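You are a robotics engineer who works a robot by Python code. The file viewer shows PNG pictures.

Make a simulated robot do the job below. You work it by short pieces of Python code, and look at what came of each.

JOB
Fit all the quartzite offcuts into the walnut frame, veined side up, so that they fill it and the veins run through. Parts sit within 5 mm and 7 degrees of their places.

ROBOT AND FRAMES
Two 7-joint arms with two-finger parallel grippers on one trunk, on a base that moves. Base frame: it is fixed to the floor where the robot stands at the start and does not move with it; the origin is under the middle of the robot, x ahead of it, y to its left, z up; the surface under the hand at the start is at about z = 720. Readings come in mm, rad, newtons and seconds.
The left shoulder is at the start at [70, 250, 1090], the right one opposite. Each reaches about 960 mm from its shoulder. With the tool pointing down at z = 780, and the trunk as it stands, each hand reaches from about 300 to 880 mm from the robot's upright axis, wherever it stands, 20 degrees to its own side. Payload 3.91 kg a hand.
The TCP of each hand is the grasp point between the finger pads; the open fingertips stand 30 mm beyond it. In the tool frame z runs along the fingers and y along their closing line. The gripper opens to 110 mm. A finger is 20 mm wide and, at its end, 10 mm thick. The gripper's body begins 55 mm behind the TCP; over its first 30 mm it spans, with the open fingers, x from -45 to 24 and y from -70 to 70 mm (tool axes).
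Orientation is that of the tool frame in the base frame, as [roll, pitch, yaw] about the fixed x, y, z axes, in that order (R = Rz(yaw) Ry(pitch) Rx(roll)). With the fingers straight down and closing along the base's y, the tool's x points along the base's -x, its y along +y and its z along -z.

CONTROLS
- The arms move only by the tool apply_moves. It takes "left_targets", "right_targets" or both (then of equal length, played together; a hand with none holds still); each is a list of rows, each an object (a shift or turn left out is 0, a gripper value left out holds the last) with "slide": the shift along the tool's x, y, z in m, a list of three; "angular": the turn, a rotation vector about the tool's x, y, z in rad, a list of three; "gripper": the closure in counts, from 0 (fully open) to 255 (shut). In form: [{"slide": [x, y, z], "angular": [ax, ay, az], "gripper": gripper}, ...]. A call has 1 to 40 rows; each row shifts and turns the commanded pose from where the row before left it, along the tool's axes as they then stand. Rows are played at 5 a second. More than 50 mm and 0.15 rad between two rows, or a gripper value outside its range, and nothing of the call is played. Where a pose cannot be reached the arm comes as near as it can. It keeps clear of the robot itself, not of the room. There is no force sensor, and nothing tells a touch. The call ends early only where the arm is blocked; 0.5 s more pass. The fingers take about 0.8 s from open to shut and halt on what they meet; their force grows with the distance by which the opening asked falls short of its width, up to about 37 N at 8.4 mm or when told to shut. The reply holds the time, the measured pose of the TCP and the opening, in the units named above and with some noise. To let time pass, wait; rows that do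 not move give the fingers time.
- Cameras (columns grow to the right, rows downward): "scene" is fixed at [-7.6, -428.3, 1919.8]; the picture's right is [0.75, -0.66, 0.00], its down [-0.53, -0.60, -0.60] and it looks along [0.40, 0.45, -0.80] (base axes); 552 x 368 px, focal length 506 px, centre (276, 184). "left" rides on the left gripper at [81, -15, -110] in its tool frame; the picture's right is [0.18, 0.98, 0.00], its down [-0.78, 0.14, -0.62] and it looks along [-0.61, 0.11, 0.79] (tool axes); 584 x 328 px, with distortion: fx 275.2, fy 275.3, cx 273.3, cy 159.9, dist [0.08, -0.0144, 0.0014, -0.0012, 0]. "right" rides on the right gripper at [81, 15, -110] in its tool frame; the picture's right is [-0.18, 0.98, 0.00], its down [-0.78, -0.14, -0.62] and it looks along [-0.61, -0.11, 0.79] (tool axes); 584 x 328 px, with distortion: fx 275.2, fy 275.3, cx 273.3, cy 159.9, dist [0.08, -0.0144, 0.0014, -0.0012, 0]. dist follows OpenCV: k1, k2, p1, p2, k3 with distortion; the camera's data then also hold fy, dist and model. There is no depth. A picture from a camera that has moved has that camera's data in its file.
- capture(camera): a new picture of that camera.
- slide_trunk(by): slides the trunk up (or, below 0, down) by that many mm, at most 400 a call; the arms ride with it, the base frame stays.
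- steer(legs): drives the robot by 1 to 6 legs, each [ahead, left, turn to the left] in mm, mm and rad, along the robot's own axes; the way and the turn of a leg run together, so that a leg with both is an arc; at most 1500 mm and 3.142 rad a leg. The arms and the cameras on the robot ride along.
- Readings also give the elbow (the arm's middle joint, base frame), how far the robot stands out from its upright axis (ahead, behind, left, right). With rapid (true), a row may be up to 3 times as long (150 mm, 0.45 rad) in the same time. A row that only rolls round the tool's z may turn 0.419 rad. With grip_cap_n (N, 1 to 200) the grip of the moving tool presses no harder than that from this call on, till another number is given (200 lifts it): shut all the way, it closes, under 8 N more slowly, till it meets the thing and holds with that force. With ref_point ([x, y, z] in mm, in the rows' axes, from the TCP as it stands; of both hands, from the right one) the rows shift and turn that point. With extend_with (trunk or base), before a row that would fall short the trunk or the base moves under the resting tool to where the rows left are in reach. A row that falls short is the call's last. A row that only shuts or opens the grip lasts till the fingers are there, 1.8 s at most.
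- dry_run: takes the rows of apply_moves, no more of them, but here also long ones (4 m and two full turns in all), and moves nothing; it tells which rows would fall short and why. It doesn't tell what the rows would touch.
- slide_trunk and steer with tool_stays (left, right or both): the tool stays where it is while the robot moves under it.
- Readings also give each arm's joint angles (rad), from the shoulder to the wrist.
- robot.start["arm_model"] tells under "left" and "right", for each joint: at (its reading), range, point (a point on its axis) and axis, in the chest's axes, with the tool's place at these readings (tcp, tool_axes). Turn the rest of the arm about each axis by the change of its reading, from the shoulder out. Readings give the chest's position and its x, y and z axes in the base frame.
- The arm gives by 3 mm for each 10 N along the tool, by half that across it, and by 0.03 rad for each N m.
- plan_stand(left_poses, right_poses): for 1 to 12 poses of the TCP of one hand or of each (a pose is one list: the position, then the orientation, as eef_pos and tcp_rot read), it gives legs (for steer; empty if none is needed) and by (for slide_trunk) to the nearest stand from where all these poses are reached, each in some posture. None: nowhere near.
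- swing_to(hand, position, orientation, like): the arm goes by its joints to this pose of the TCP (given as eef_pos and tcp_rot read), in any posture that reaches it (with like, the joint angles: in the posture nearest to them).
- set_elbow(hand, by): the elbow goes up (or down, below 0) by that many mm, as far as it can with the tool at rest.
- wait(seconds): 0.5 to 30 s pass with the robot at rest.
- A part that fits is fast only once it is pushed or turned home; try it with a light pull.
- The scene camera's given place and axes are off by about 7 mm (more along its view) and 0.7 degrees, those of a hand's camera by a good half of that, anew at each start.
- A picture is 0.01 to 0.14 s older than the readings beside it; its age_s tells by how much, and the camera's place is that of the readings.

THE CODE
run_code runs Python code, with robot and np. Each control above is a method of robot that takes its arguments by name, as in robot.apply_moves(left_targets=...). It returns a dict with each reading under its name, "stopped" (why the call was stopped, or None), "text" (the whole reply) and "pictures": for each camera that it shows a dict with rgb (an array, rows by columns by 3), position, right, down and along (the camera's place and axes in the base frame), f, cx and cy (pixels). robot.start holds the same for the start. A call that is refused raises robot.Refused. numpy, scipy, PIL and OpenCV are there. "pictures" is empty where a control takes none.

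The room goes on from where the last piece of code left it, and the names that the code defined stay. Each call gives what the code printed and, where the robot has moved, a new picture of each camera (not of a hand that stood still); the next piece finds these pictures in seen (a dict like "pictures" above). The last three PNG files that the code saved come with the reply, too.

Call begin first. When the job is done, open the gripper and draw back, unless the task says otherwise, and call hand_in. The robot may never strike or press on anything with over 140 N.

Request:
begin()

```text
The code runs in /workdir/runs/start0.
time: 0.0
left_eef_pos: [391.9, 438.2, 1008.1]
left_tcp_rot: [-3.14, -0.002, -3.141]
left_finger_gap: 110.1
left_joint angles: [0.11, 1.752, 0.119, 2.204, 1.852, -1.644, 0.646]
left_elbow: [81.7, 643.2, 1166.1]
right_eef_pos: [586.1, -39.5, 1063.0]
right_tcp_rot: [-3.14, 0.0, 3.141]
right_finger_gap: 110.1
right_joint angles: [1.606, 0.318, -1.18, 1.552, -1.545, 1.972, -1.895]
right_elbow: [453.2, -355.3, 1111.4]
trunk travel left (down, up): [-525.0, 415.0]
robot x, y, heading: [2.3, -1.8, -0.003]
stands out: [637.0, 290.0, 725.0, 435.0]
chest position: [5.4, 3.1, 1088.6]
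chest axes: [[1.0, 0.0, -0.0033], [0.0, 1.0, -0.0015], [0.0033, 0.0015, 1.0]]
at 0 s; pictures: scene, right, left
```

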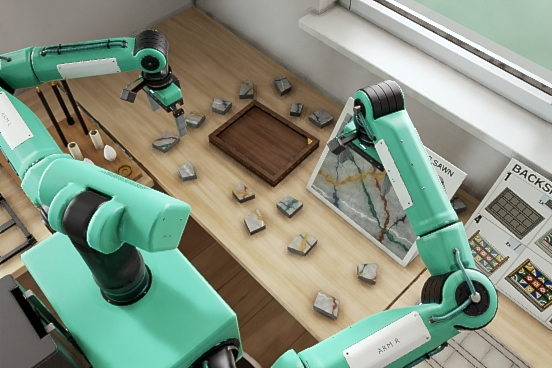

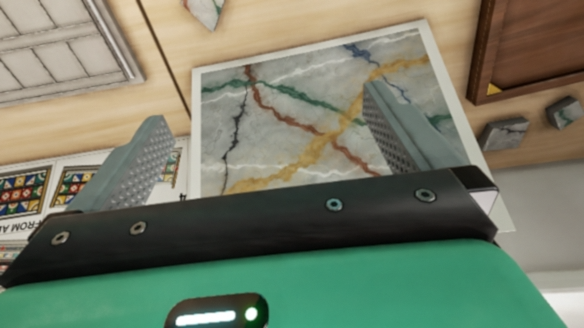

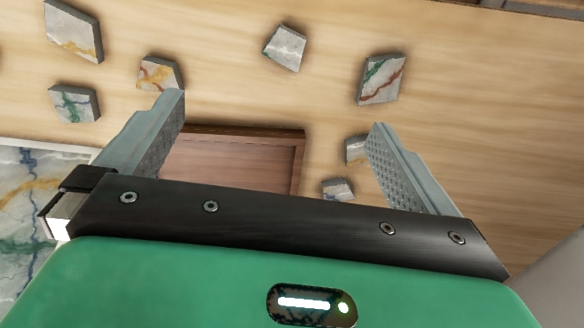

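```python
import cv2, time
from PIL import Image
print(robot.start.keys())
for k,v in robot.start.items():
    if k not in('pictures',): print(k, v)
for c,p in robot.start['pictures'].items():
    print(c,{k:(v if k!='rgb' else v.shape) for k,v in p.items()})
im=robot.start['pictures']['scene']['rgb']
Image.fromarray(im).resize((1656,1104),Image.LANCZOS).save('s.png')
print([m for m in dir(robot) if not m.startswith('_')])
```

```text
dict_keys(['stopped', 'text', 'time', 'left_eef_pos', 'left_tcp_rot', 'left_finger_gap', 'left_joint angles', 'left_elbow', 'right_eef_pos', 'right_tcp_rot', 'right_finger_gap', 'right_joint angles', 'right_elbow', 'trunk travel left (down, up)', 'robot x, y, heading', 'stands out', 'chest position', 'chest axes', 'pictures', 'arm_model'])
stopped None
text time: 0.0
left_eef_pos: [391.9, 438.2, 1008.1]
left_tcp_rot: [-3.14, -0.002, -3.141]
left_finger_gap: 110.1
left_joint angles: [0.11, 1.752, 0.119, 2.204, 1.852, -1.644, 0.646]
left_elbow: [81.7, 643.2, 1166.1]
right_eef_pos: [586.1, -39.5, 1063.0]
right_tcp_rot: [-3.14, 0.0, 3.141]
right_finger_gap: 110.1
right_joint angles: [1.606, 0.318, -1.18, 1.552, -1.545, 1.972, -1.895]
right_elbow: [453.2, -355.3, 1111.4]
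trunk travel left (down, up): [-525.0, 415.0]
robot x, y, heading: [2.3, -1.8, -0.003]
stands out: [637.0, 290.0, 725.0, 435.0]
chest position: [5.4, 3.1, 1088.6]
chest axes: [[1.0, 0.0, -0.0033], [0.0, 1.0, -0.0015], [0.0033, 0.0015, 1.0]]
time 0.0
left_eef_pos [391.9, 438.2, 1008.1]
left_tcp_rot [-3.14, -0.002, -3.141]
left_finger_gap 110.1
left_joint angles [0.11, 1.752, 0.119, 2.204, 1.852, -1.644, 0.646]
left_elbow [81.7, 643.2, 1166.1]
right_eef_pos [586.1, -39.5, 1063.0]
right_tcp_rot [-3.14, 0.0, 3.141]
right_finger_gap 110.1
right_joint angles [1.606, 0.318, -1.18, 1.552, -1.545, 1.972, -1.895]
right_elbow [453.2, -355.3, 1111.4]
trunk travel left (down, up) [-525.0, 415.0]
robot x, y, heading [2.3, -1.8, -0.003]
stands out [637.0, 290.0, 725.0, 435.0]
chest position [5.4, 3.1, 1088.6]
chest axes [[1.0, 0.0, -0.0033], [0.0, 1.0, -0.0015], [0.0033, 0.0015, 1.0]]
arm_model {'left': {'at': [0.1103, 1.75301, 0.11781, 2.20487, 1.85145, -1.6434, 0.64542], 'range': [[-1.15192, 2.96706], [-0.40143, 2.56563], [-2.56563, 2.56563], [0.03491, 2.51327], [-2.86234, 2.86234], [-2.00713, 2.00713], [-3.00197, 3.00197]], 'point': [[66.4, 172.8, 0.8], [66.4, 248.4, 0.9], [63.9, 366.4, 22.7], [77.7, 641.2, 78.0], [183.2, 585.8, 92.6], [383.6, 434.9, 111.7], [383.9, 435.0, 56.7]], 'axis': [[0.0, -1.0, -0.0015], [0.9936, -0.0002, 0.1133], [0.0205, -0.9832, -0.1814], [0.2275, 0.1813, -0.9568], [-0.7965, 0.5999, -0.0757], [-0.6013, -0.799, -0.0049], [-0.0055, -0.0021, 1.0]], 'slides': [False, False, False, False, False, False, False], 'tcp': [384.6, 435.2, -78.3], 'tool_axes': [[-1.0, -0.0003, -0.0055], [-0.0003, 1.0, 0.0021], [0.0055, 0.0021, -1.0]]}, 'right': {'at': [1.60535, 0.3173, -1.17967, 1.5523, -1.54514, 1.97187, -1.89525], 'range': [[-1.15192, 2.96706], [-0.40143, 2.56563], [-2.56563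, 2.56563], [0.03491, 2.51327], [-2.86234, 2.86234], [-2.00713, 2.00713], [-3.00197, 3.00197]], 'point': [[66.4, -176.0, 0.3], [66.4, -251.6, 0.2], [180.3, -289.1, 4.4], [451.6, -358.9, 22.2], [505.0, -262.3, 69.4], [578.3, -42.9, 168.5], [578.7, -42.8, 113.5]], 'axis': [[0.0, -1.0, -0.0015], [0.0379, 0.0015, -0.9993], [0.9494, -0.3121, 0.0355], [-0.1539, -0.3635, 0.9188], [0.2914, 0.8718, 0.3938], [-0.9478, 0.3189, -0.0047], [0.0056, 0.0019, -1.0]], 'slides': [False, False, False, False, False, False, False], 'tcp': [579.4, -42.5, -21.5], 'tool_axes': [[-1.0, 0.0001, -0.0056], [0.0001, 1.0, 0.0019], [0.0056, 0.0019, -1.0]]}}
scene {'position': array([  -7.6, -428.3, 1919.8]), 'right': array([ 0.7475, -0.6643,  0.    ]), 'down': array([-0.5328, -0.5995, -0.5973]), 'along': array([ 0.3968,  0.4465, -0.802 ]), 'f': 505.5, 'cx': 276.0, 'cy': 184.0, 'age_s': 0.096, 'rgb': (368, 552, 3)}
right {'position': array([ 505.6,  -25.1, 1174.3]), 'right': array([ 1.780e-01,  9.841e-01, -8.000e-04]), 'down': array([ 0.7758, -0.1398,  0.6153]), 'along': array([ 0.6053, -0.1102, -0.7883]), 'f': 275.2, 'cx': 273.3, 'cy': 159.9, 'fy': 275.3, 'dist': array([ 0.08  , -0.0144,  0.0014, -0.0012,  0.    ]), 'model': 'radial', 'age_s': 0.094, 'rgb': (328, 584, 3)}
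left {'position': array([ 311. ,  424.4, 1118.7]), 'right': array([-1.773e-01,  9.841e-01,  3.000e-04]), 'down': array([0.7771, 0.1398, 0.6137]), 'along': array([ 0.6039,  0.1089, -0.7895]), 'f': 275.2, 'cx': 273.3, 'cy': 159.9, 'fy': 275.3, 'dist': array([ 0.08  , -0.0144,  0.0014, -0.0012,  0.    ]), 'model': 'radial', 'age_s': 0.103, 'rgb': (328, 584, 3)}
['Refused', 'start']
at 0 s; pictures: s.png
```

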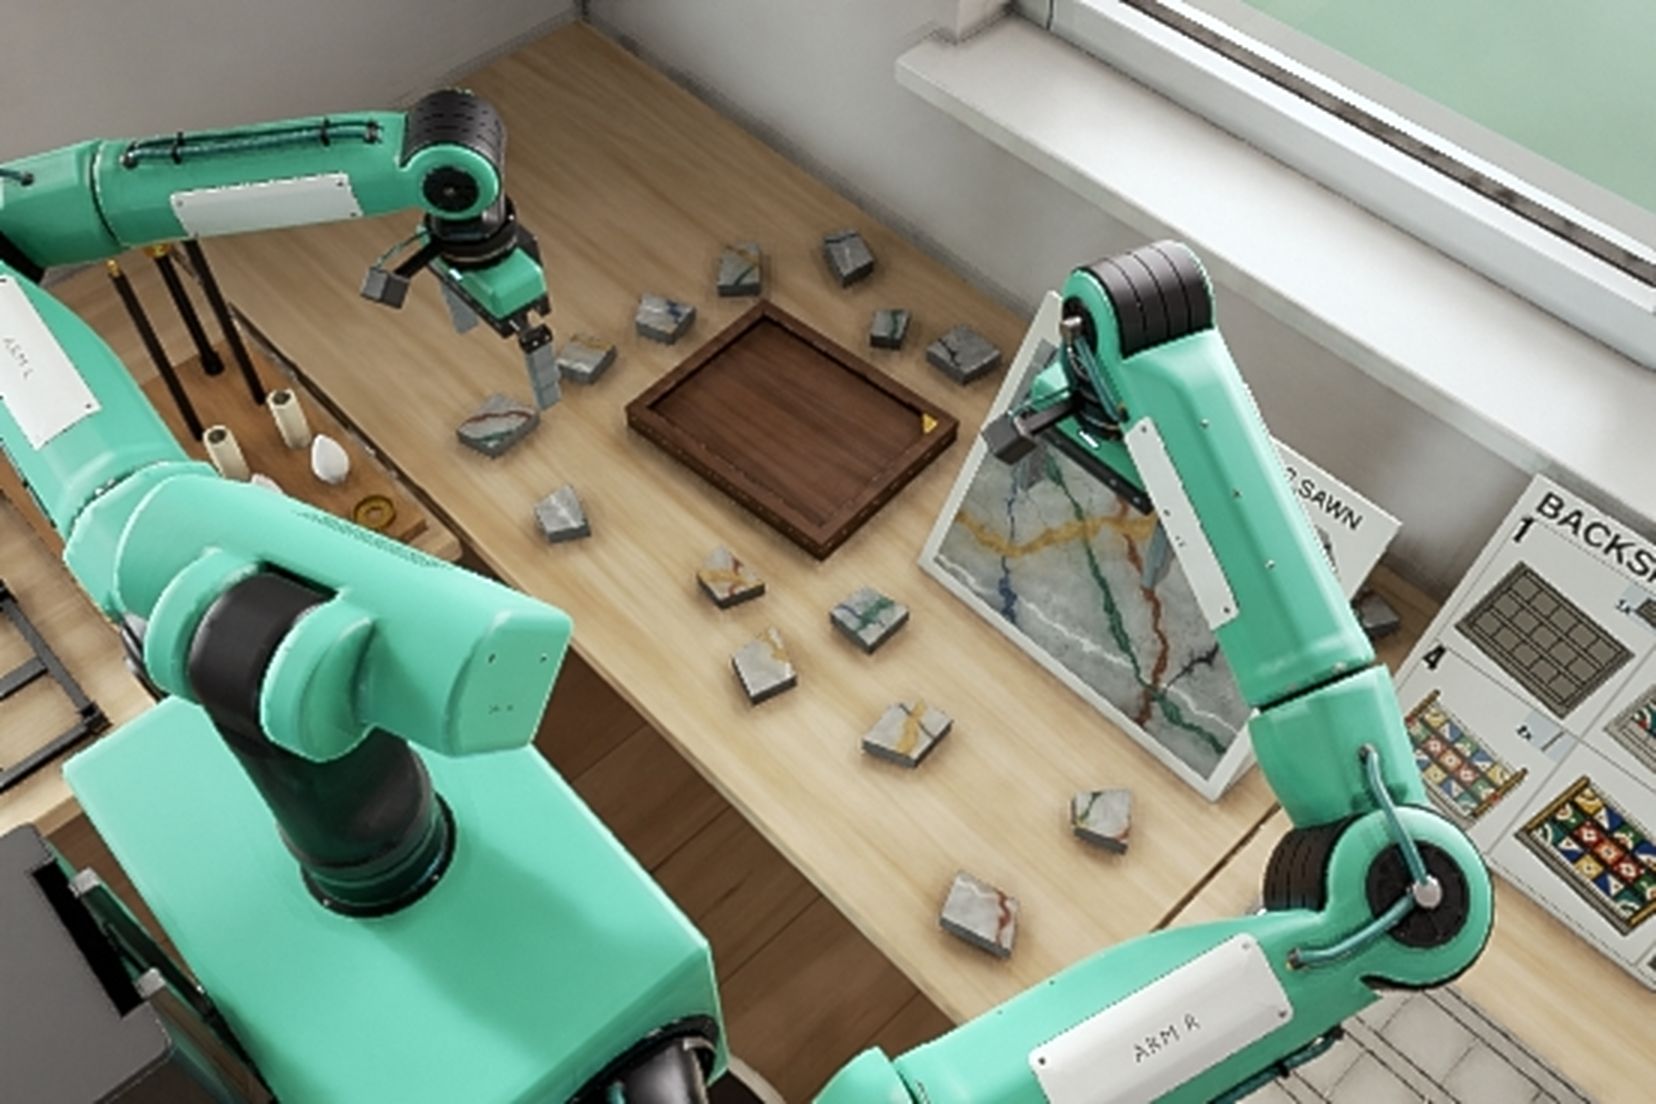

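```python
from scipy.spatial.transform import Rotation as Rot
import pickle
def rpy2R(r): return Rot.from_euler('xyz',r).as_matrix()
def R2rpy(R): return Rot.from_matrix(R).as_euler('xyz')
def camR(p): return np.array([p['right'],p['down'],p['along']]).T
def camK(p): return np.array([[p['f'],0,p['cx']],[0,p.get('fy',p['f']),p['cy']],[0,0,1.]])
def camD(p): return np.array(p.get('dist',np.zeros(5)),float)
def rays(p,uv):
    uv=np.array(uv,float).reshape(-1,1,2)
    n=cv2.undistortPointsIter(uv,camK(p),camD(p),None,None,(3,50,1e-9)).reshape(-1,2)
    d=np.c_[n,np.ones(len(n))]@camR(p).T
    return d
def onz(p,uv,z):
    d=rays(p,uv); o=np.array(p['position'])
    return o+d*((z-o[2])/d[:,2])[:,None]
def proj(p,X):
    X=np.array(X,float).reshape(-1,3)
    c=(X-np.array(p['position']))@camR(p)
    x=c[:,0]/c[:,2]; y=c[:,1]/c[:,2]
    k1,k2,p1,p2,k3=camD(p); r2=x*x+y*y
    g=1+k1*r2+k2*r2*r2+k3*r2**3
    xd=x*g+2*p1*x*y+p2*(r2+2*x*x); yd=y*g+p1*(r2+2*y*y)+2*p2*x*y
    K=camK(p)
    out=np.c_[K[0,0]*xd+K[0,2],K[1,1]*yd+K[1,2]]
    out[(c[:,2]<=0)|(r2>3)]=-1e4
    return out
sc=robot.start['pictures']['scene']
P=np.array([(848,252),(740,262),(888,322),(963,347),(665,310),(586,351),(497,417),(562,507),(730,571),(868,612),(763,662),(906,727),(1101,814),(978,906),(1375,610)])/3
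print(onz(sc,P,738).round())
print('frame',onz(sc,np.array([(626,408),(765,298),(958,424),(822,540)])/3,745).round())
print('board',onz(sc,np.array([(920,565),(1214,800)])/3,720).round())
print('table',onz(sc,np.array([(580,20),(240,310),(990,1010),(1160,925),(1030,310)])/3,720).round())
def ortho(p,z,x0,x1,y0,y1,s,interp=cv2.INTER_CUBIC):
    # image up = +x, image right = -y
    W=int(round((y1-y0)*s));H=int(round((x1-x0)*s))
    jj,ii=np.meshgrid(np.arange(W),np.arange(H))
    X=np.c_[(x1-ii.ravel()/s),(y1-jj.ravel()/s),np.full(W*H,z)]
    uv=proj(p,X).astype(np.float32)
    return cv2.remap(p['rgb'],uv[:,0].reshape(H,W),uv[:,1].reshape(H,W),interp)
Image.fromarray(ortho(sc,738,200,1100,-500,800,1.1)).save('o.png')
```

```text
[[ 877.  533.  738.]
 [ 775.  602.  738.]
 [ 835.  421.  738.]
 [ 870.  339.  738.]
 [ 664.  598.  738.]
 [ 562.  605.  738.]
 [ 436.  589.  738.]
 [ 417.  447.  738.]
 [ 491.  275.  738.]
 [ 558.  152.  738.]
 [ 448.  175.  738.]
 [ 500.   37.  738.]
 [ 566. -137.  738.]
 [ 427. -126.  738.]
 [ 918. -165.  738.]]
frame [[541. 505. 745.]
 [754. 533. 745.]
 [783. 260. 745.]
 [579. 240. 745.]]
board [[ 643.  168.  720.]
 [ 659. -189.  720.]]
table [[ 927. 1122.  720.]
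 [ 318.  929.  720.]
 [ 378. -191.  720.]
 [ 535. -234.  720.]
 [ 979.  342.  720.]]
at 0 s; pictures: o.png
```

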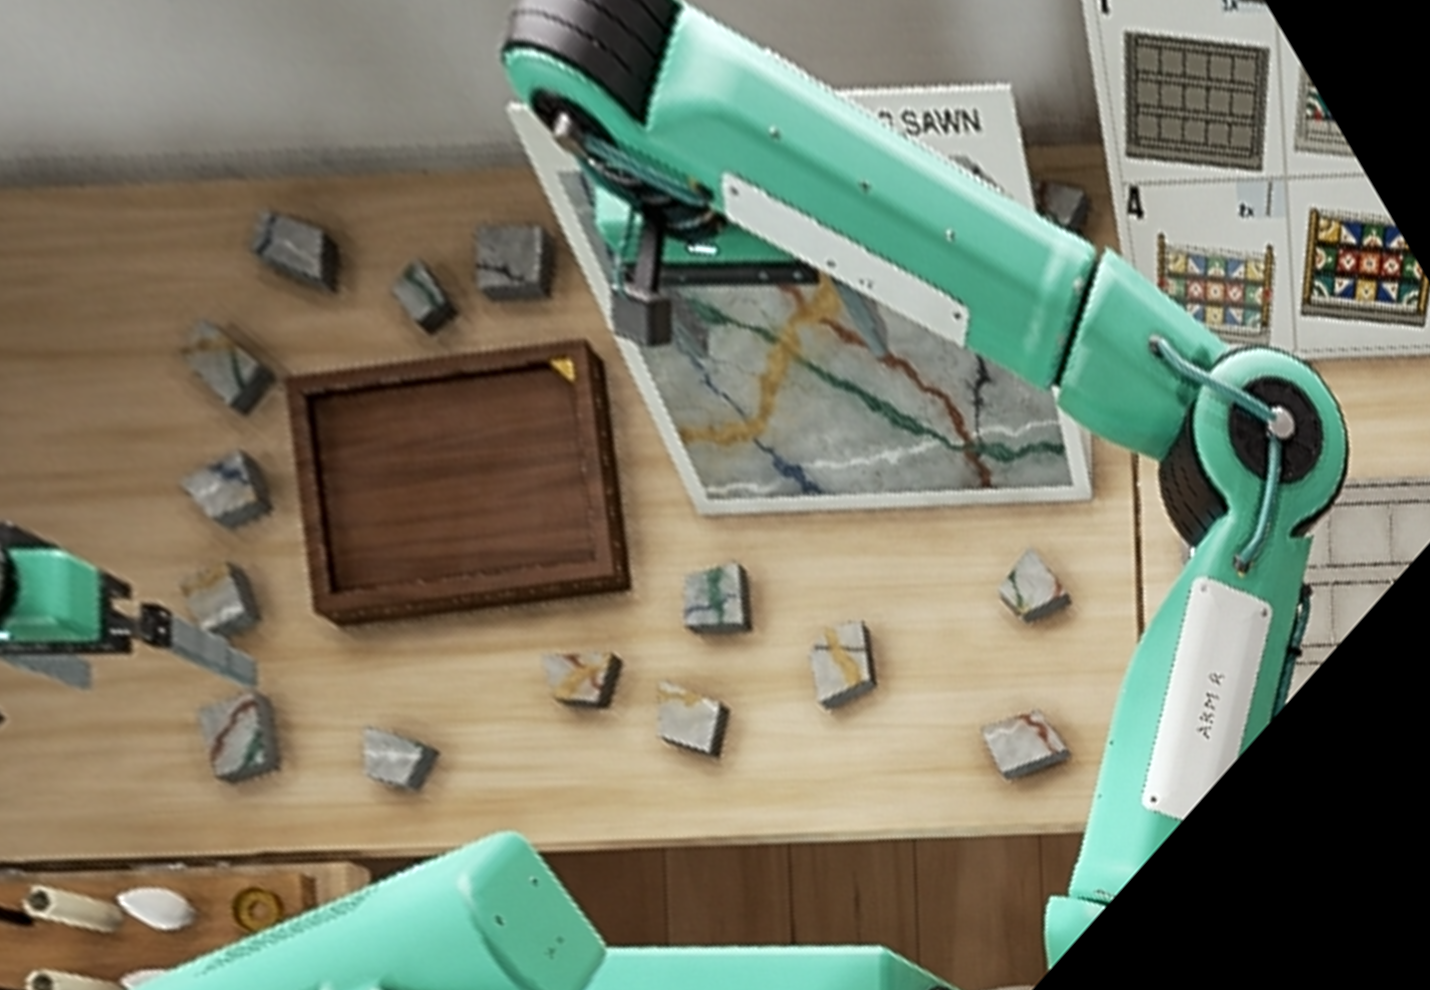

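```python
S={'r':robot.start}
def upd(r):
    if r is not None and 'left_eef_pos' in r: S['r']=r
    return r
def pose(h):
    r=S['r']; return np.array(r[h+'_eef_pos'],float), rpy2R(r[h+'_tcp_rot'])
def Rz(a): return Rot.from_euler('z',a).as_matrix()
def Ry(a): return Rot.from_euler('y',a).as_matrix()
def Rx(a): return Rot.from_euler('x',a).as_matrix()
RD=np.diag([-1.,1,-1])
def Rtool(yaw_deg=0,tilt_deg=0):
    # tilt>0: fingers lean toward the heading (+x at yaw 0)
    return Rz(np.radians(yaw_deg))@Ry(-np.radians(tilt_deg))@RD
def mkrows(p0,R0,way,step=40,astep=0.12):
    rows=[];p=p0.copy();R=R0.copy()
    for (p1,R1) in way:
        p1=np.array(p1,float)
        if R1 is None: R1=R
        rv=Rot.from_matrix(R.T@R1).as_rotvec()
        n=int(max(1,np.ceil(np.linalg.norm(p1-p)/step),np.ceil(np.linalg.norm(rv)/astep)))
        dp=(p1-p)/n; dR=Rot.from_rotvec(rv/n).as_matrix()
        for i in range(n):
            rows.append({'slide':[float(v) for v in R.T@dp/1000],'angular':[float(v) for v in rv/n]})
            p=p+dp; R=R@dR
    return rows
def dry(h,way,**k):
    p0,R0=pose(h); rows=mkrows(p0,R0,way,step=3000,astep=1.5)
    r=robot.dry_run(**{h+'_targets':rows}); return r['text']
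def go(h,way,step=40,astep=0.12,grip=None,verbose=True,**kw):
    p0,R0=pose(h); rows=mkrows(p0,R0,way,step,astep)
    if grip is not None: rows[0]['gripper']=int(grip)
    while rows:
        r=upd(robot.apply_moves(**{h+'_targets':rows[:40]},**kw)); rows=rows[40:]
        if r['stopped']:
            print('STOPPED',r['stopped']); break
    p,R=pose(h)
    Rt=[w[1] for w in way if w[1] is not None]; Rt=Rt[-1] if Rt else R0
    if verbose: print(h,'at',p,'err',(p-np.array(way[-1][0])).round(1),'rot err deg',np.degrees(Rot.from_matrix(R@Rt.T).as_rotvec()).round(2),'gap',r[h+'_finger_gap'])
    return r
print(dry('right',[((430,-60,1120),Rtool(0,0)),((430,-60,1120),Rtool(0,35))]))
```

```text
every row is in reach
at 0 s; pictures: scene
```

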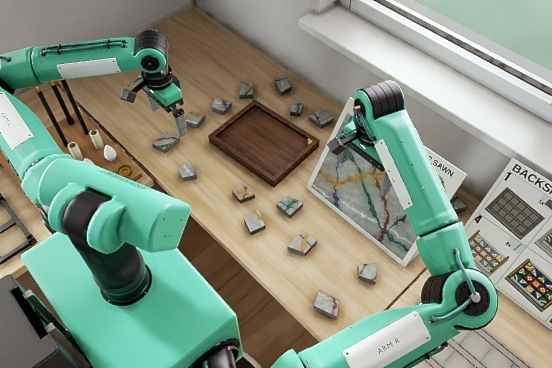

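```python
r=go('right',[((500,-60,1100),Rtool(0,0)),((500,-60,1100),Rtool(0,35))])
print(r['text']); print(r['pictures'].keys())
```

```text
right at [ 500.2  -60.9 1101.9] err [ 0.2 -0.9  1.9] rot err deg [ 0.17  0.22 -0.03] gap 110.1
time: 2.9
left_eef_pos: [391.9, 438.1, 1007.9]
left_tcp_rot: [-3.14, -0.002, -3.141]
left_finger_gap: 110.1
left_joint angles: [0.105, 1.756, 0.12, 2.203, 1.854, -1.641, 0.644]
left_elbow: [81.7, 643.2, 1166.1]
right_eef_pos: [500.2, -60.9, 1101.9]
right_tcp_rot: [3.138, 0.607, 3.139]
right_finger_gap: 110.1
right_joint angles: [1.967, 0.524, -1.473, 2.142, -1.731, 1.658, -1.538]
right_elbow: [397.6, -431.4, 1227.5]
right joints allow a turn about the tool's z of: [4.538, -1.396]
trunk travel left (down, up): [-525.0, 415.0]
robot x, y, heading: [2.3, -1.8, -0.003]
stands out: [525.0, 290.0, 724.0, 500.0]
chest position: [4.9, 2.9, 1088.4]
chest axes: [[1.0, 0.0, -0.0028], [0.0, 1.0, -0.0012], [0.0028, 0.0012, 1.0]]
dict_keys([])
at 3 s; pictures: scene, right
```

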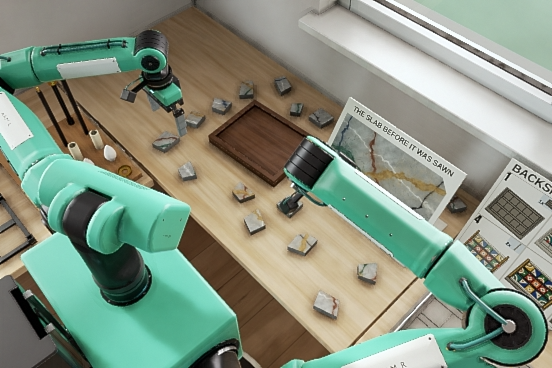

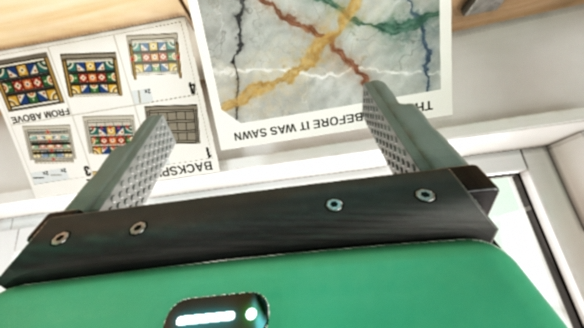

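```python
r=go('right',[((470,-20,1090),Rtool(0,12))])
def cap(c):
    r=robot.capture(camera=c); upd(r); p=r['pictures'][c]
    if c!='scene':
        p=dict(p); p['tp'],p['tR']=pose(c)
    p['t']=r.get('time')
    return p
b1=cap('right')
def show(im,name,s=2,rot=False):
    if isinstance(im,dict): im=im['rgb']
    if rot: im=im[::-1,::-1]
    Image.fromarray(np.ascontiguousarray(im)).resize((int(im.shape[1]*s),int(im.shape[0]*s)),Image.LANCZOS).save(name)
show(b1,'a.png',2.5,True)
print(b1.keys())
```

```text
right at [ 468.2  -18.9 1088.7] err [-1.8  1.1 -1.3] rot err deg [-0.15 -0.03 -0.06] gap 110.1
dict_keys(['position', 'right', 'down', 'along', 'f', 'cx', 'cy', 'fy', 'dist', 'model', 'age_s', 'rgb', 'tp', 'tR', 't'])
at 4 s; pictures: scene, right, a.png
```

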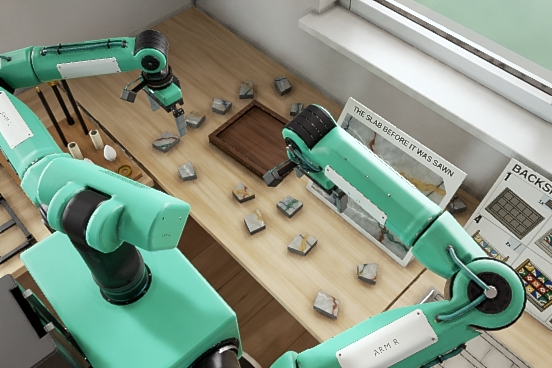

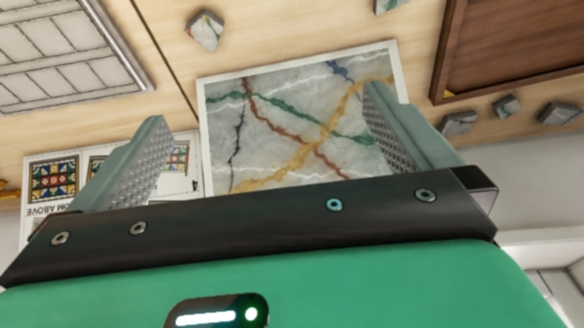

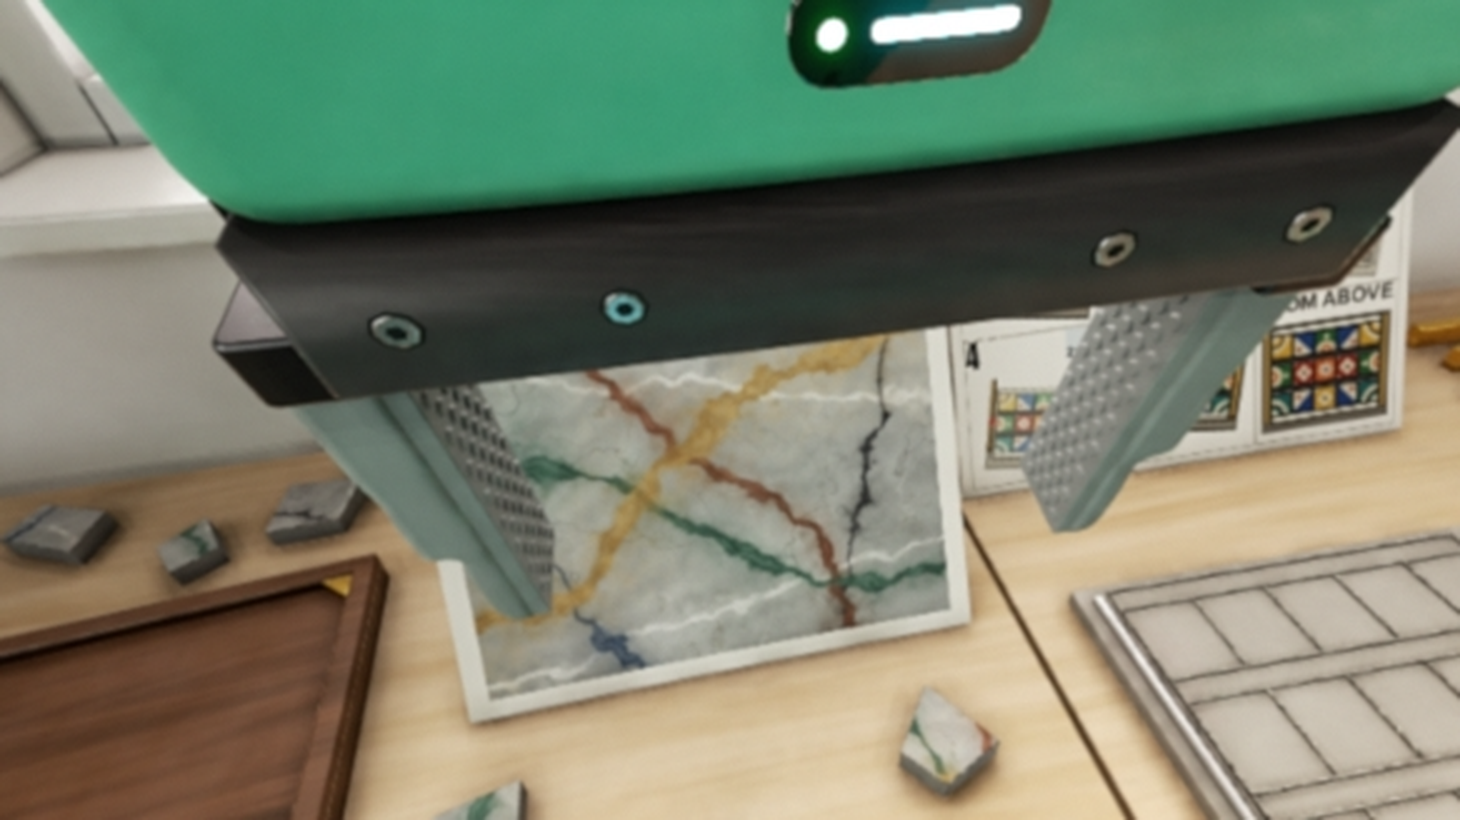

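```python
r=go('right',[((490,20,1080),Rtool(0,26))])
b2=cap('right'); show(b2,'a.png',2.5,True)
r=go('right',[((520,20,1030),Rtool(0,34))])
b3=cap('right'); show(b3,'b.png',2.5,True)
```

```text
right at [ 491.4   18.1 1081. ] err [ 1.4 -1.9  1. ] rot err deg [ 0.24 -0.36 -0.09] gap 110.1
right at [ 516.9   21.3 1028.9] err [-3.1  1.3 -1.1] rot err deg [-0.27  0.25  0.31] gap 110.1
at 6 s; pictures: scene, right, a.png, b.png
```

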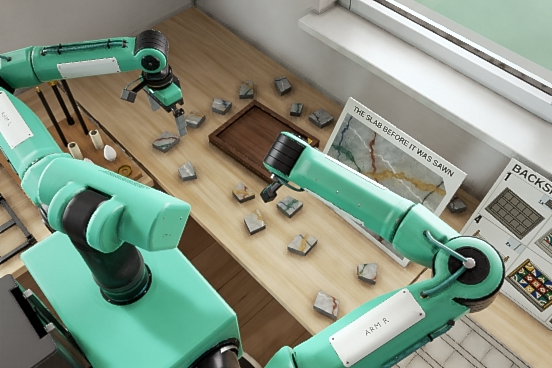

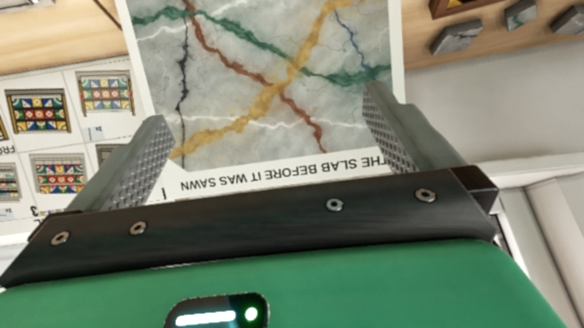

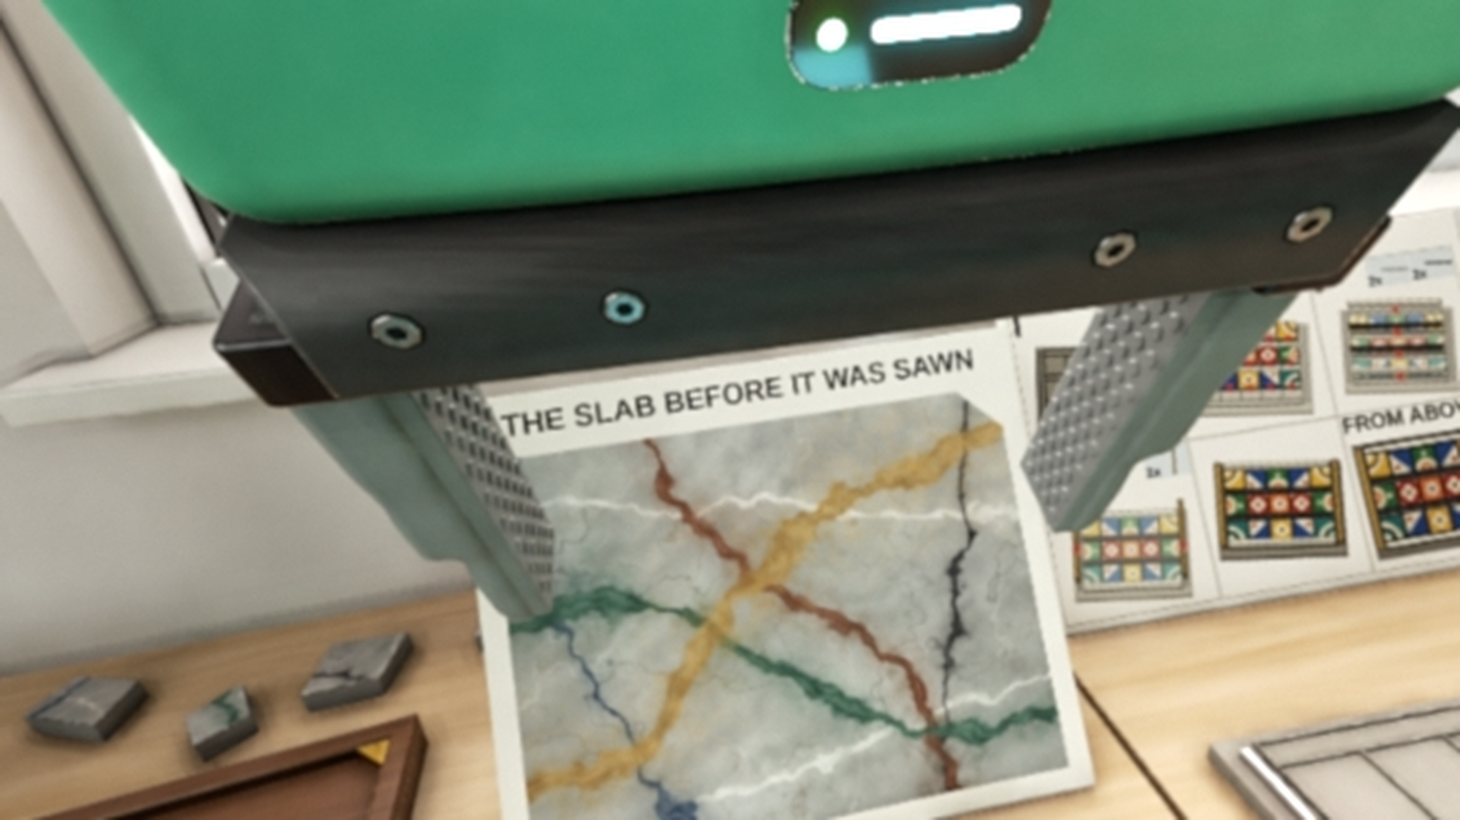

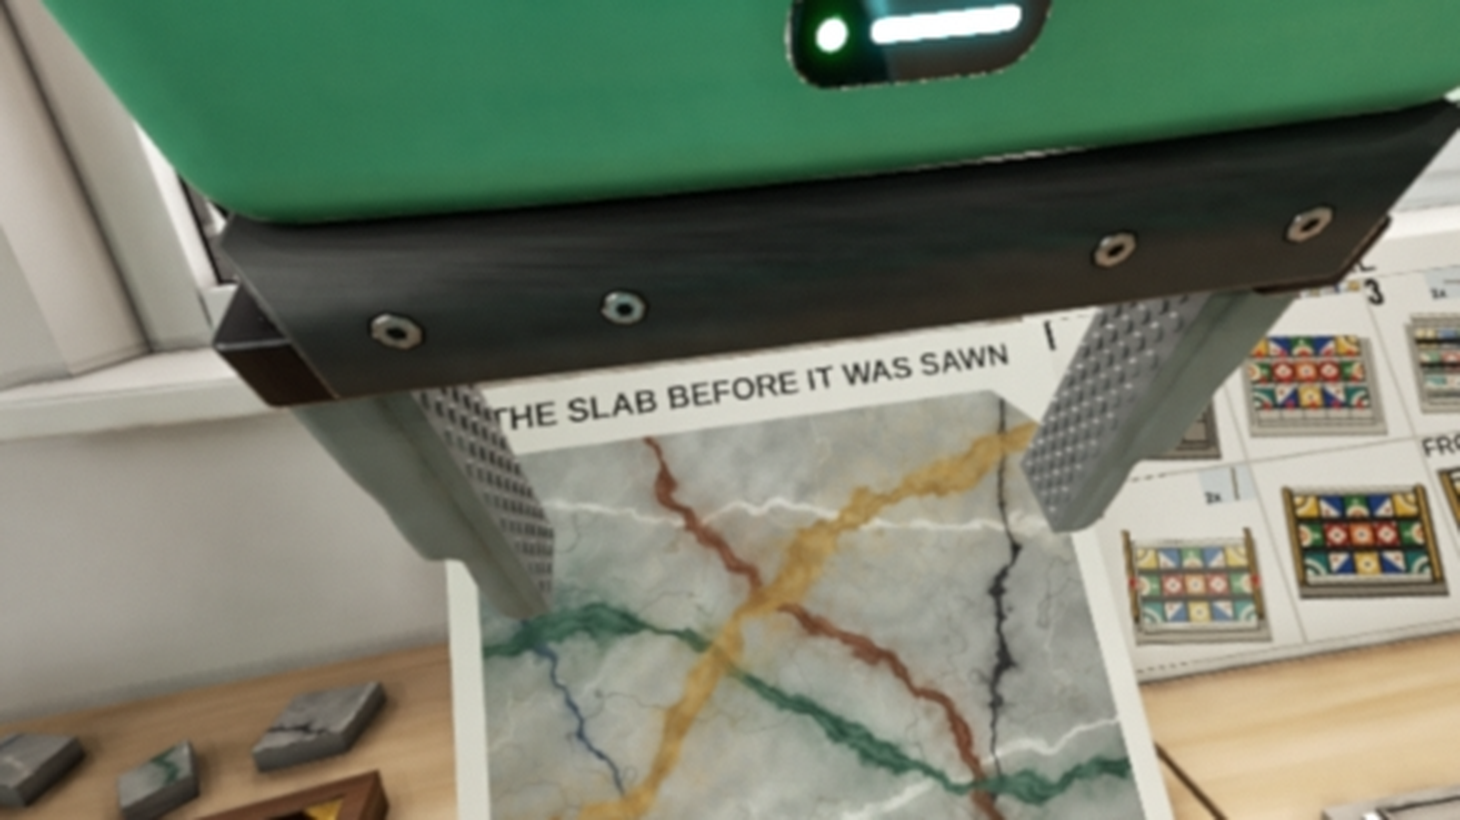

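```python
r=go('right',[((400,-330,1080),Rtool(0,10))])
s1=cap('scene'); show(s1,'a.png',3)
```

```text
right at [ 401.7 -332.2 1081.1] err [ 1.7 -2.2  1.1] rot err deg [ 0.03 -0.08  0.15] gap 110.1
at 9 s; pictures: scene, right, a.png
```

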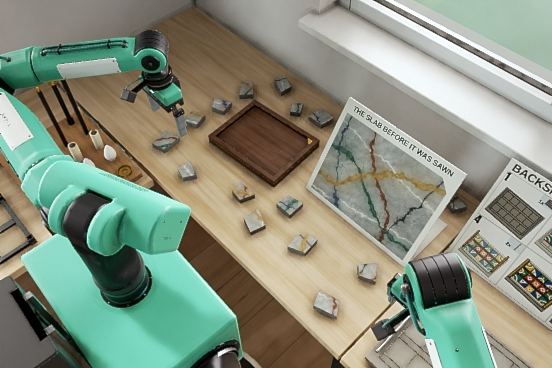

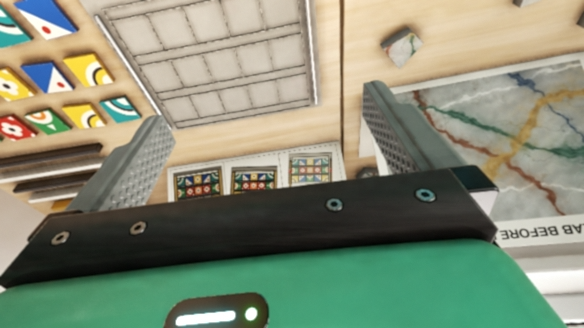

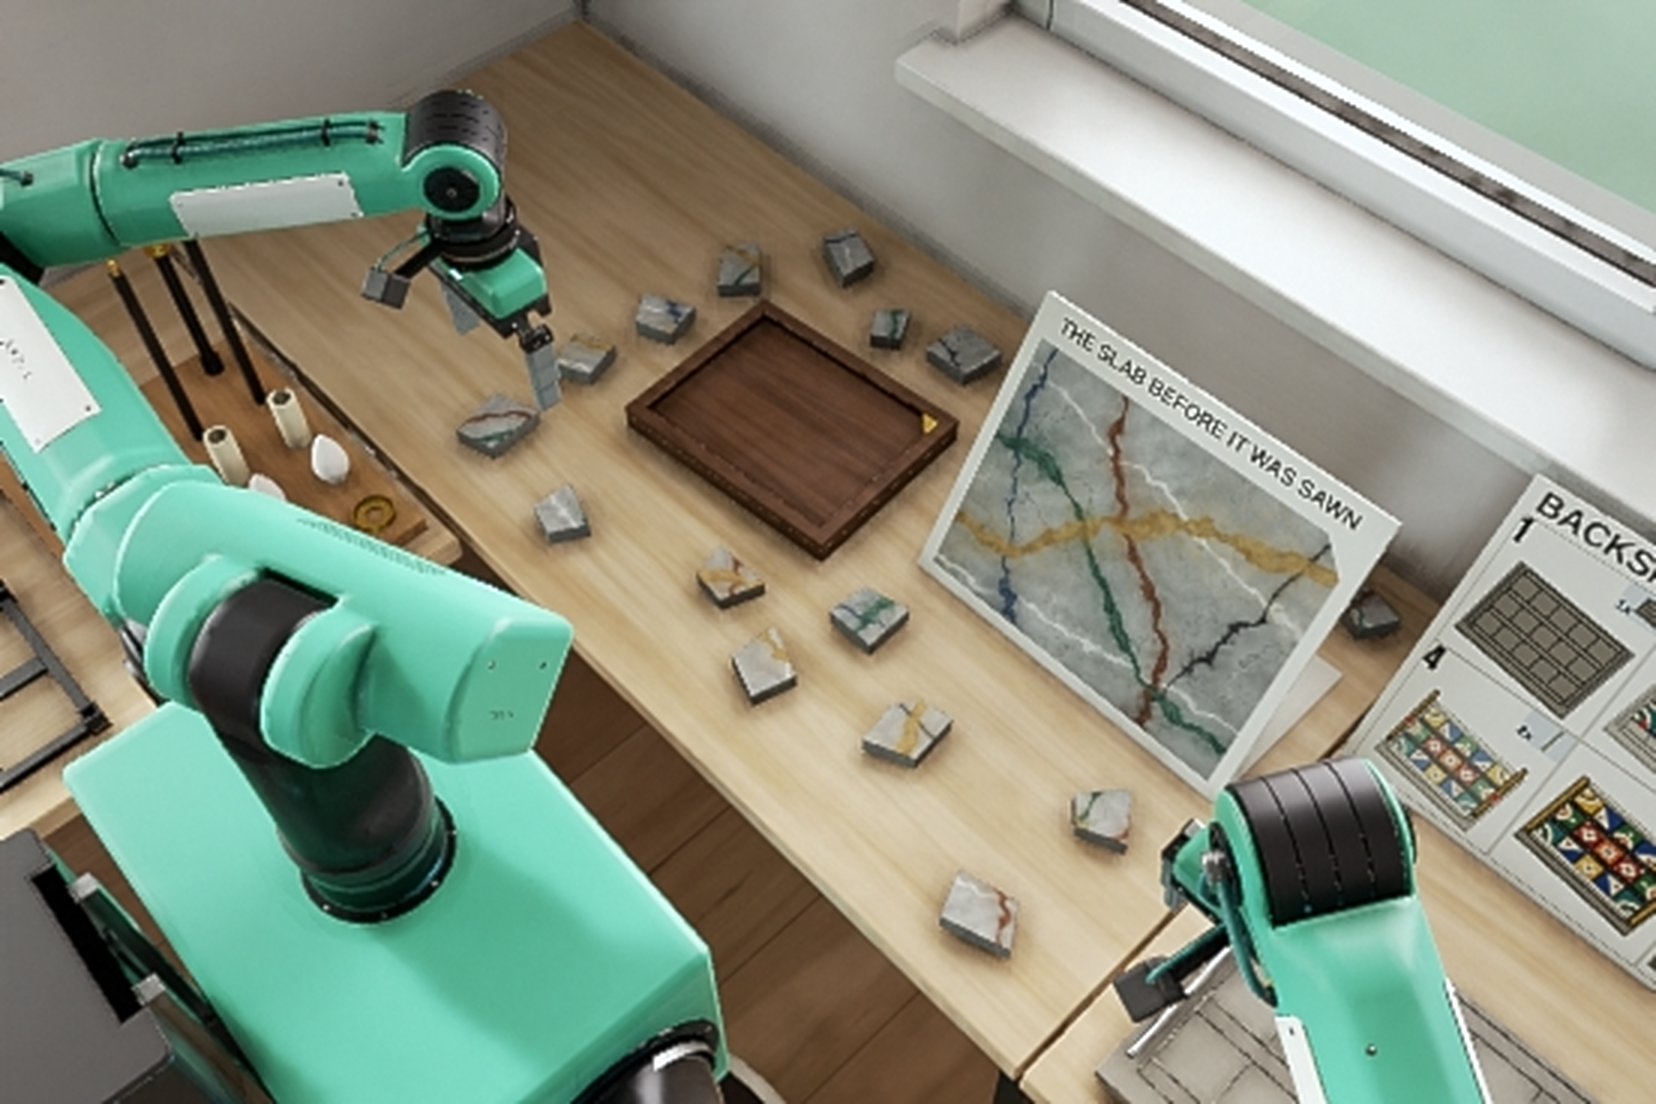

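```python
def tri(obs):
    A=np.zeros((3,3));b=np.zeros(3)
    for p,uv in obs:
        d=rays(p,[uv])[0];d/=np.linalg.norm(d);M=np.eye(3)-np.outer(d,d);A+=M;b+=M@np.array(p['position'])
    X=np.linalg.solve(A,b)
    return X,[np.round(proj(p,X)[0]-uv,1) for p,uv in obs]
def ur(u,v,s=2.5): return np.array([583.5-u/s,327.5-v/s])
def us(u,v,s=3): return np.array([u/s-.5,v/s-.5])
print('cut corner top',tri([(s1,us(1328,531)),(b2,ur(957,392)),(b3,ur(992,389))]))
print('red top',tri([(s1,us(1125,395)),(b2,ur(648,438)),(b3,ur(648,437))]))
print('board br',tri([(sc,us(1214,800)),(b2,ur(1095,785)),(b1,ur(970,622))]))
print('board bl',tri([(sc,us(920,565)),(b1,ur(472,723))]))
print('frame far right',tri([(sc,us(958,424)),(b1,ur(375,556)),(b2,ur(415,716))]))
print('sill',tri([(s1,us(897,62)),(b2,ur(0,398))]))
for z in (950,1000,1050,1100): print(z,onz(s1,[us(897,62),us(1656,495),us(1051,291),us(1401,522),us(1537,474)],z).round())
print(dry('left',[((600,560,1020),Rtool(-60,15))]))
```

```text
cut corner top (array([ 782.68827182, -143.75801303,  945.63914357]), [array([0. , 3.5]), array([2.2, 1.8]), array([1.8, 1.6])])
red top (array([778.45814296,  67.4315523 , 944.54151661]), [array([0.7, 1.5]), array([2. , 0.4]), array([0.7, 0.9])])
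board br (array([ 649.65121681, -188.64143211,  717.35536569]), [array([-2.2,  3. ]), array([1.2, 3.4]), array([1.3, 2.5])])
board bl (array([664.75043322, 191.07083127, 675.54110453]), [array([-0.3,  0.6]), array([0.4, 1.1])])
frame far right (array([787.92859288, 266.51490105, 738.31129797]), [array([-0.1, -0.1]), array([0.4, 0.3]), array([-0.5, -0.4])])
sill (array([931.87514753, 518.81967397, 973.28396616]), [array([1.3, 0.3]), array([ 3.5, -0.4])])
950 [[ 953.  546.  950.]
 [1019. -294.  950.]
 [ 823.  201.  950.]
 [ 839. -172.  950.]
 [ 966. -217.  950.]]
1000 [[ 904.  496. 1000.]
 [ 966. -301. 1000.]
 [ 780.  168. 1000.]
 [ 796. -185. 1000.]
 [ 916. -228. 1000.]]
1050 [[ 854.  446. 1050.]
 [ 913. -308. 1050.]
 [ 737.  136. 1050.]
 [ 752. -199. 1050.]
 [ 865. -239. 1050.]]
1100 [[ 805.  395. 1100.]
 [ 860. -315. 1100.]
 [ 694.  104. 1100.]
 [ 708. -212. 1100.]
 [ 815. -250. 1100.]]
every row is in reach
at 9 s; pictures: scene
```

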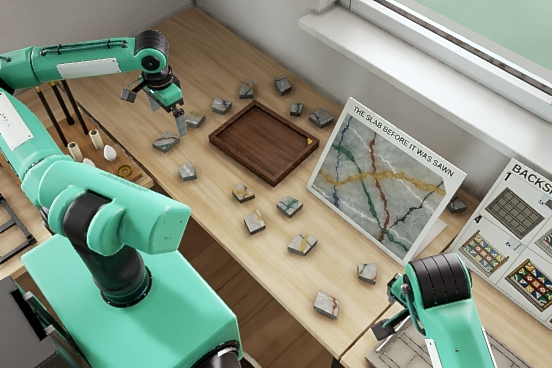

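```python
r=go('left',[((600,480,1030),Rtool(-50,15))])
l1=cap('left'); show(l1,'a.png',2.5,True)
print(dry('left',[((780,380,1060),Rtool(-75,22))]))
```

```text
left at [ 596.8  481.2 1031.9] err [-3.2  1.2  1.9] rot err deg [ 0.12 -0.16 -0.17] gap 110.1
left hand would fall short: row 1 (row 1: joint 1, 2 at its end (1 is at the shoulder); short by 3.0 mm and 0.0 rad; another posture of the arm reaches the last pose; with extend_with the robot looks for a place from which the rows are in reach)
at 12 s; pictures: scene, left, a.png
```

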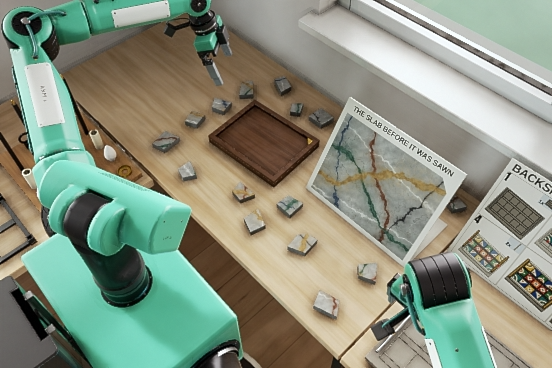

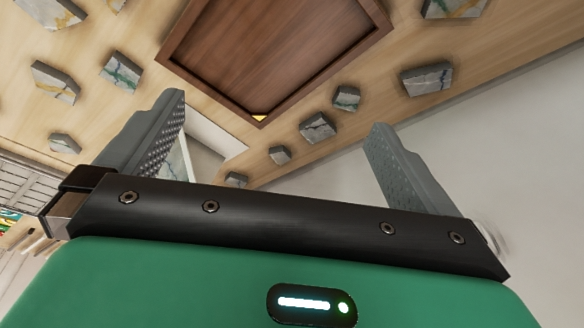

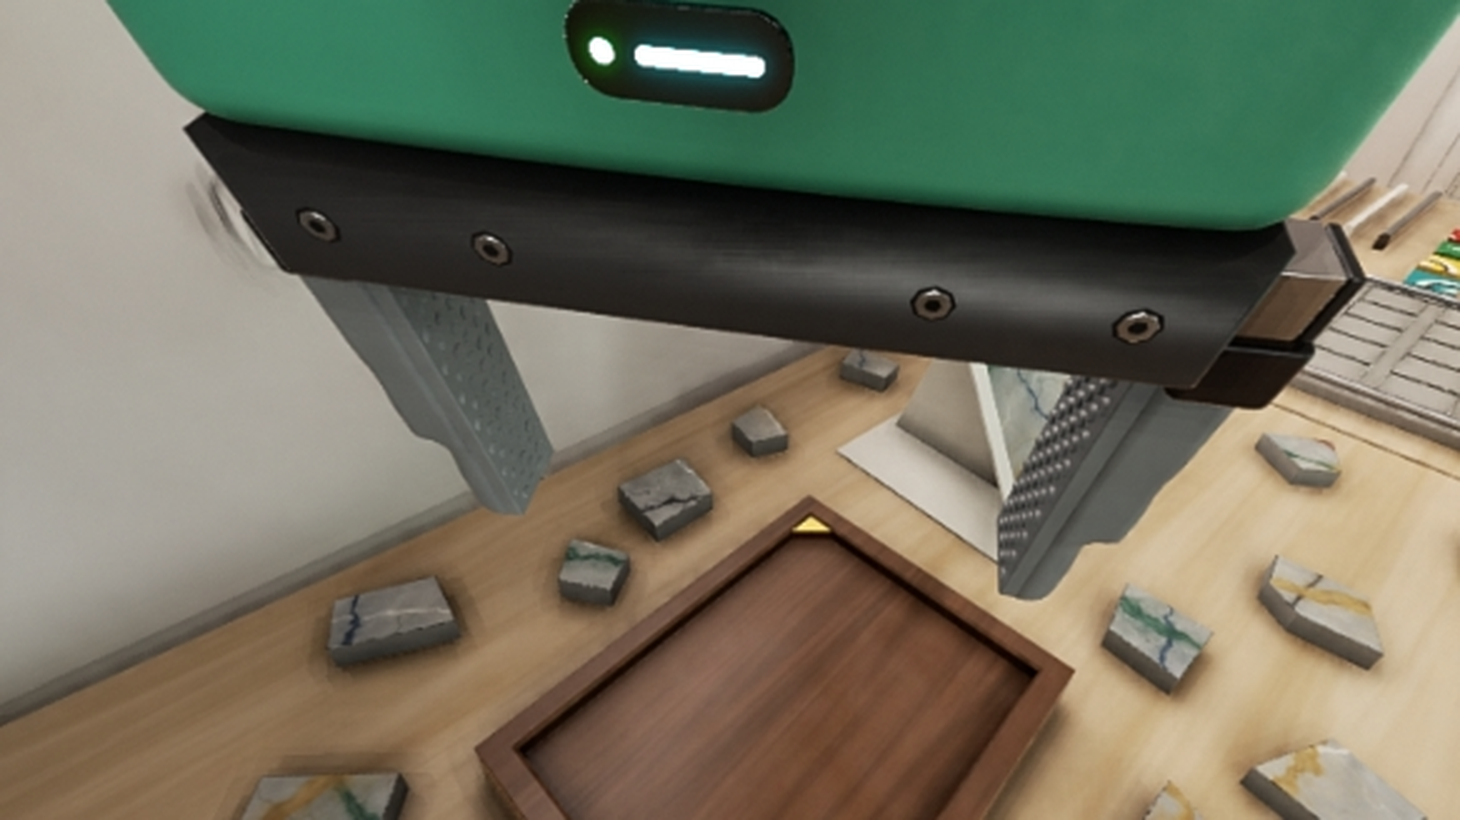

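```python
print(onz(l1,[ur(760,425),ur(866,365),ur(665,495),ur(836,448),ur(897,417)],738).round())
print(S['r']['text'])
print(dry('left',[((760,420,1000),Rtool(-70,25))]))
print(dry('left',[((800,420,960),Rtool(-70,25))]))
print(dry('left',[((760,420,960),Rtool(-60,25))]))
```

```text
[[891. 233. 738.]
 [903.  82. 738.]
 [866. 350. 738.]
 [826. 201. 738.]
 [824. 124. 738.]]
time: 11.5
left_eef_pos: [596.8, 481.2, 1031.9]
left_tcp_rot: [3.138, 0.262, 2.265]
left_finger_gap: 110.1
left_joint angles: [-0.614, 2.075, 0.572, 1.564, 2.133, -1.26, -0.648]
left_elbow: [200.9, 597.3, 1243.1]
right_eef_pos: [401.2, -333.3, 1080.0]
right_tcp_rot: [3.141, 0.178, -3.14]
right_finger_gap: 110.1
right_joint angles: [1.986, 1.302, -1.419, 2.292, -1.267, 1.806, -2.11]
right_elbow: [186.2, -628.9, 1139.5]
left joints allow a turn about the tool's z of: [2.443, -4.014]
trunk travel left (down, up): [-525.0, 415.0]
robot x, y, heading: [2.3, -1.8, -0.003]
stands out: [658.0, 290.0, 674.0, 704.0]
chest position: [2.6, 0.1, 1086.8]
chest axes: [[1.0, -0.0001, -0.0027], [0.0001, 1.0, -0.0003], [0.0027, 0.0003, 1.0]]
every row is in reach
left hand would fall short: row 1 (row 1: joint 1, 2 at its end (1 is at the shoulder); short by 24.0 mm and 0.035 rad; another posture of the arm reaches the last pose; with extend_with the robot looks for a place from which the rows are in reach)
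every row is in reach
at 12 s; pictures: scene
```

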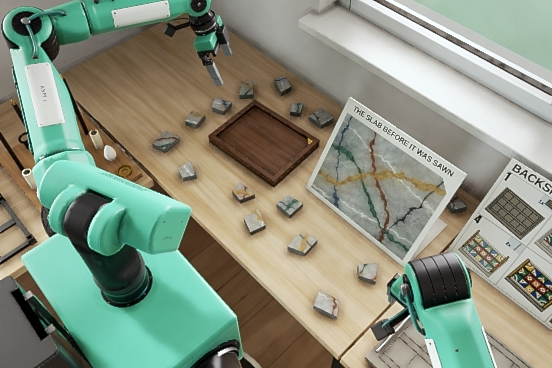

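```python
r=go('left',[((760,420,1000),Rtool(-70,25))])
l2=cap('left'); show(l2,'a.png',2.5,True)
```

```text
left at [761.  419.6 999.4] err [ 1.  -0.4 -0.6] rot err deg [-0.33 -0.03  0.03] gap 110.1
at 13 s; pictures: scene, left, a.png
```

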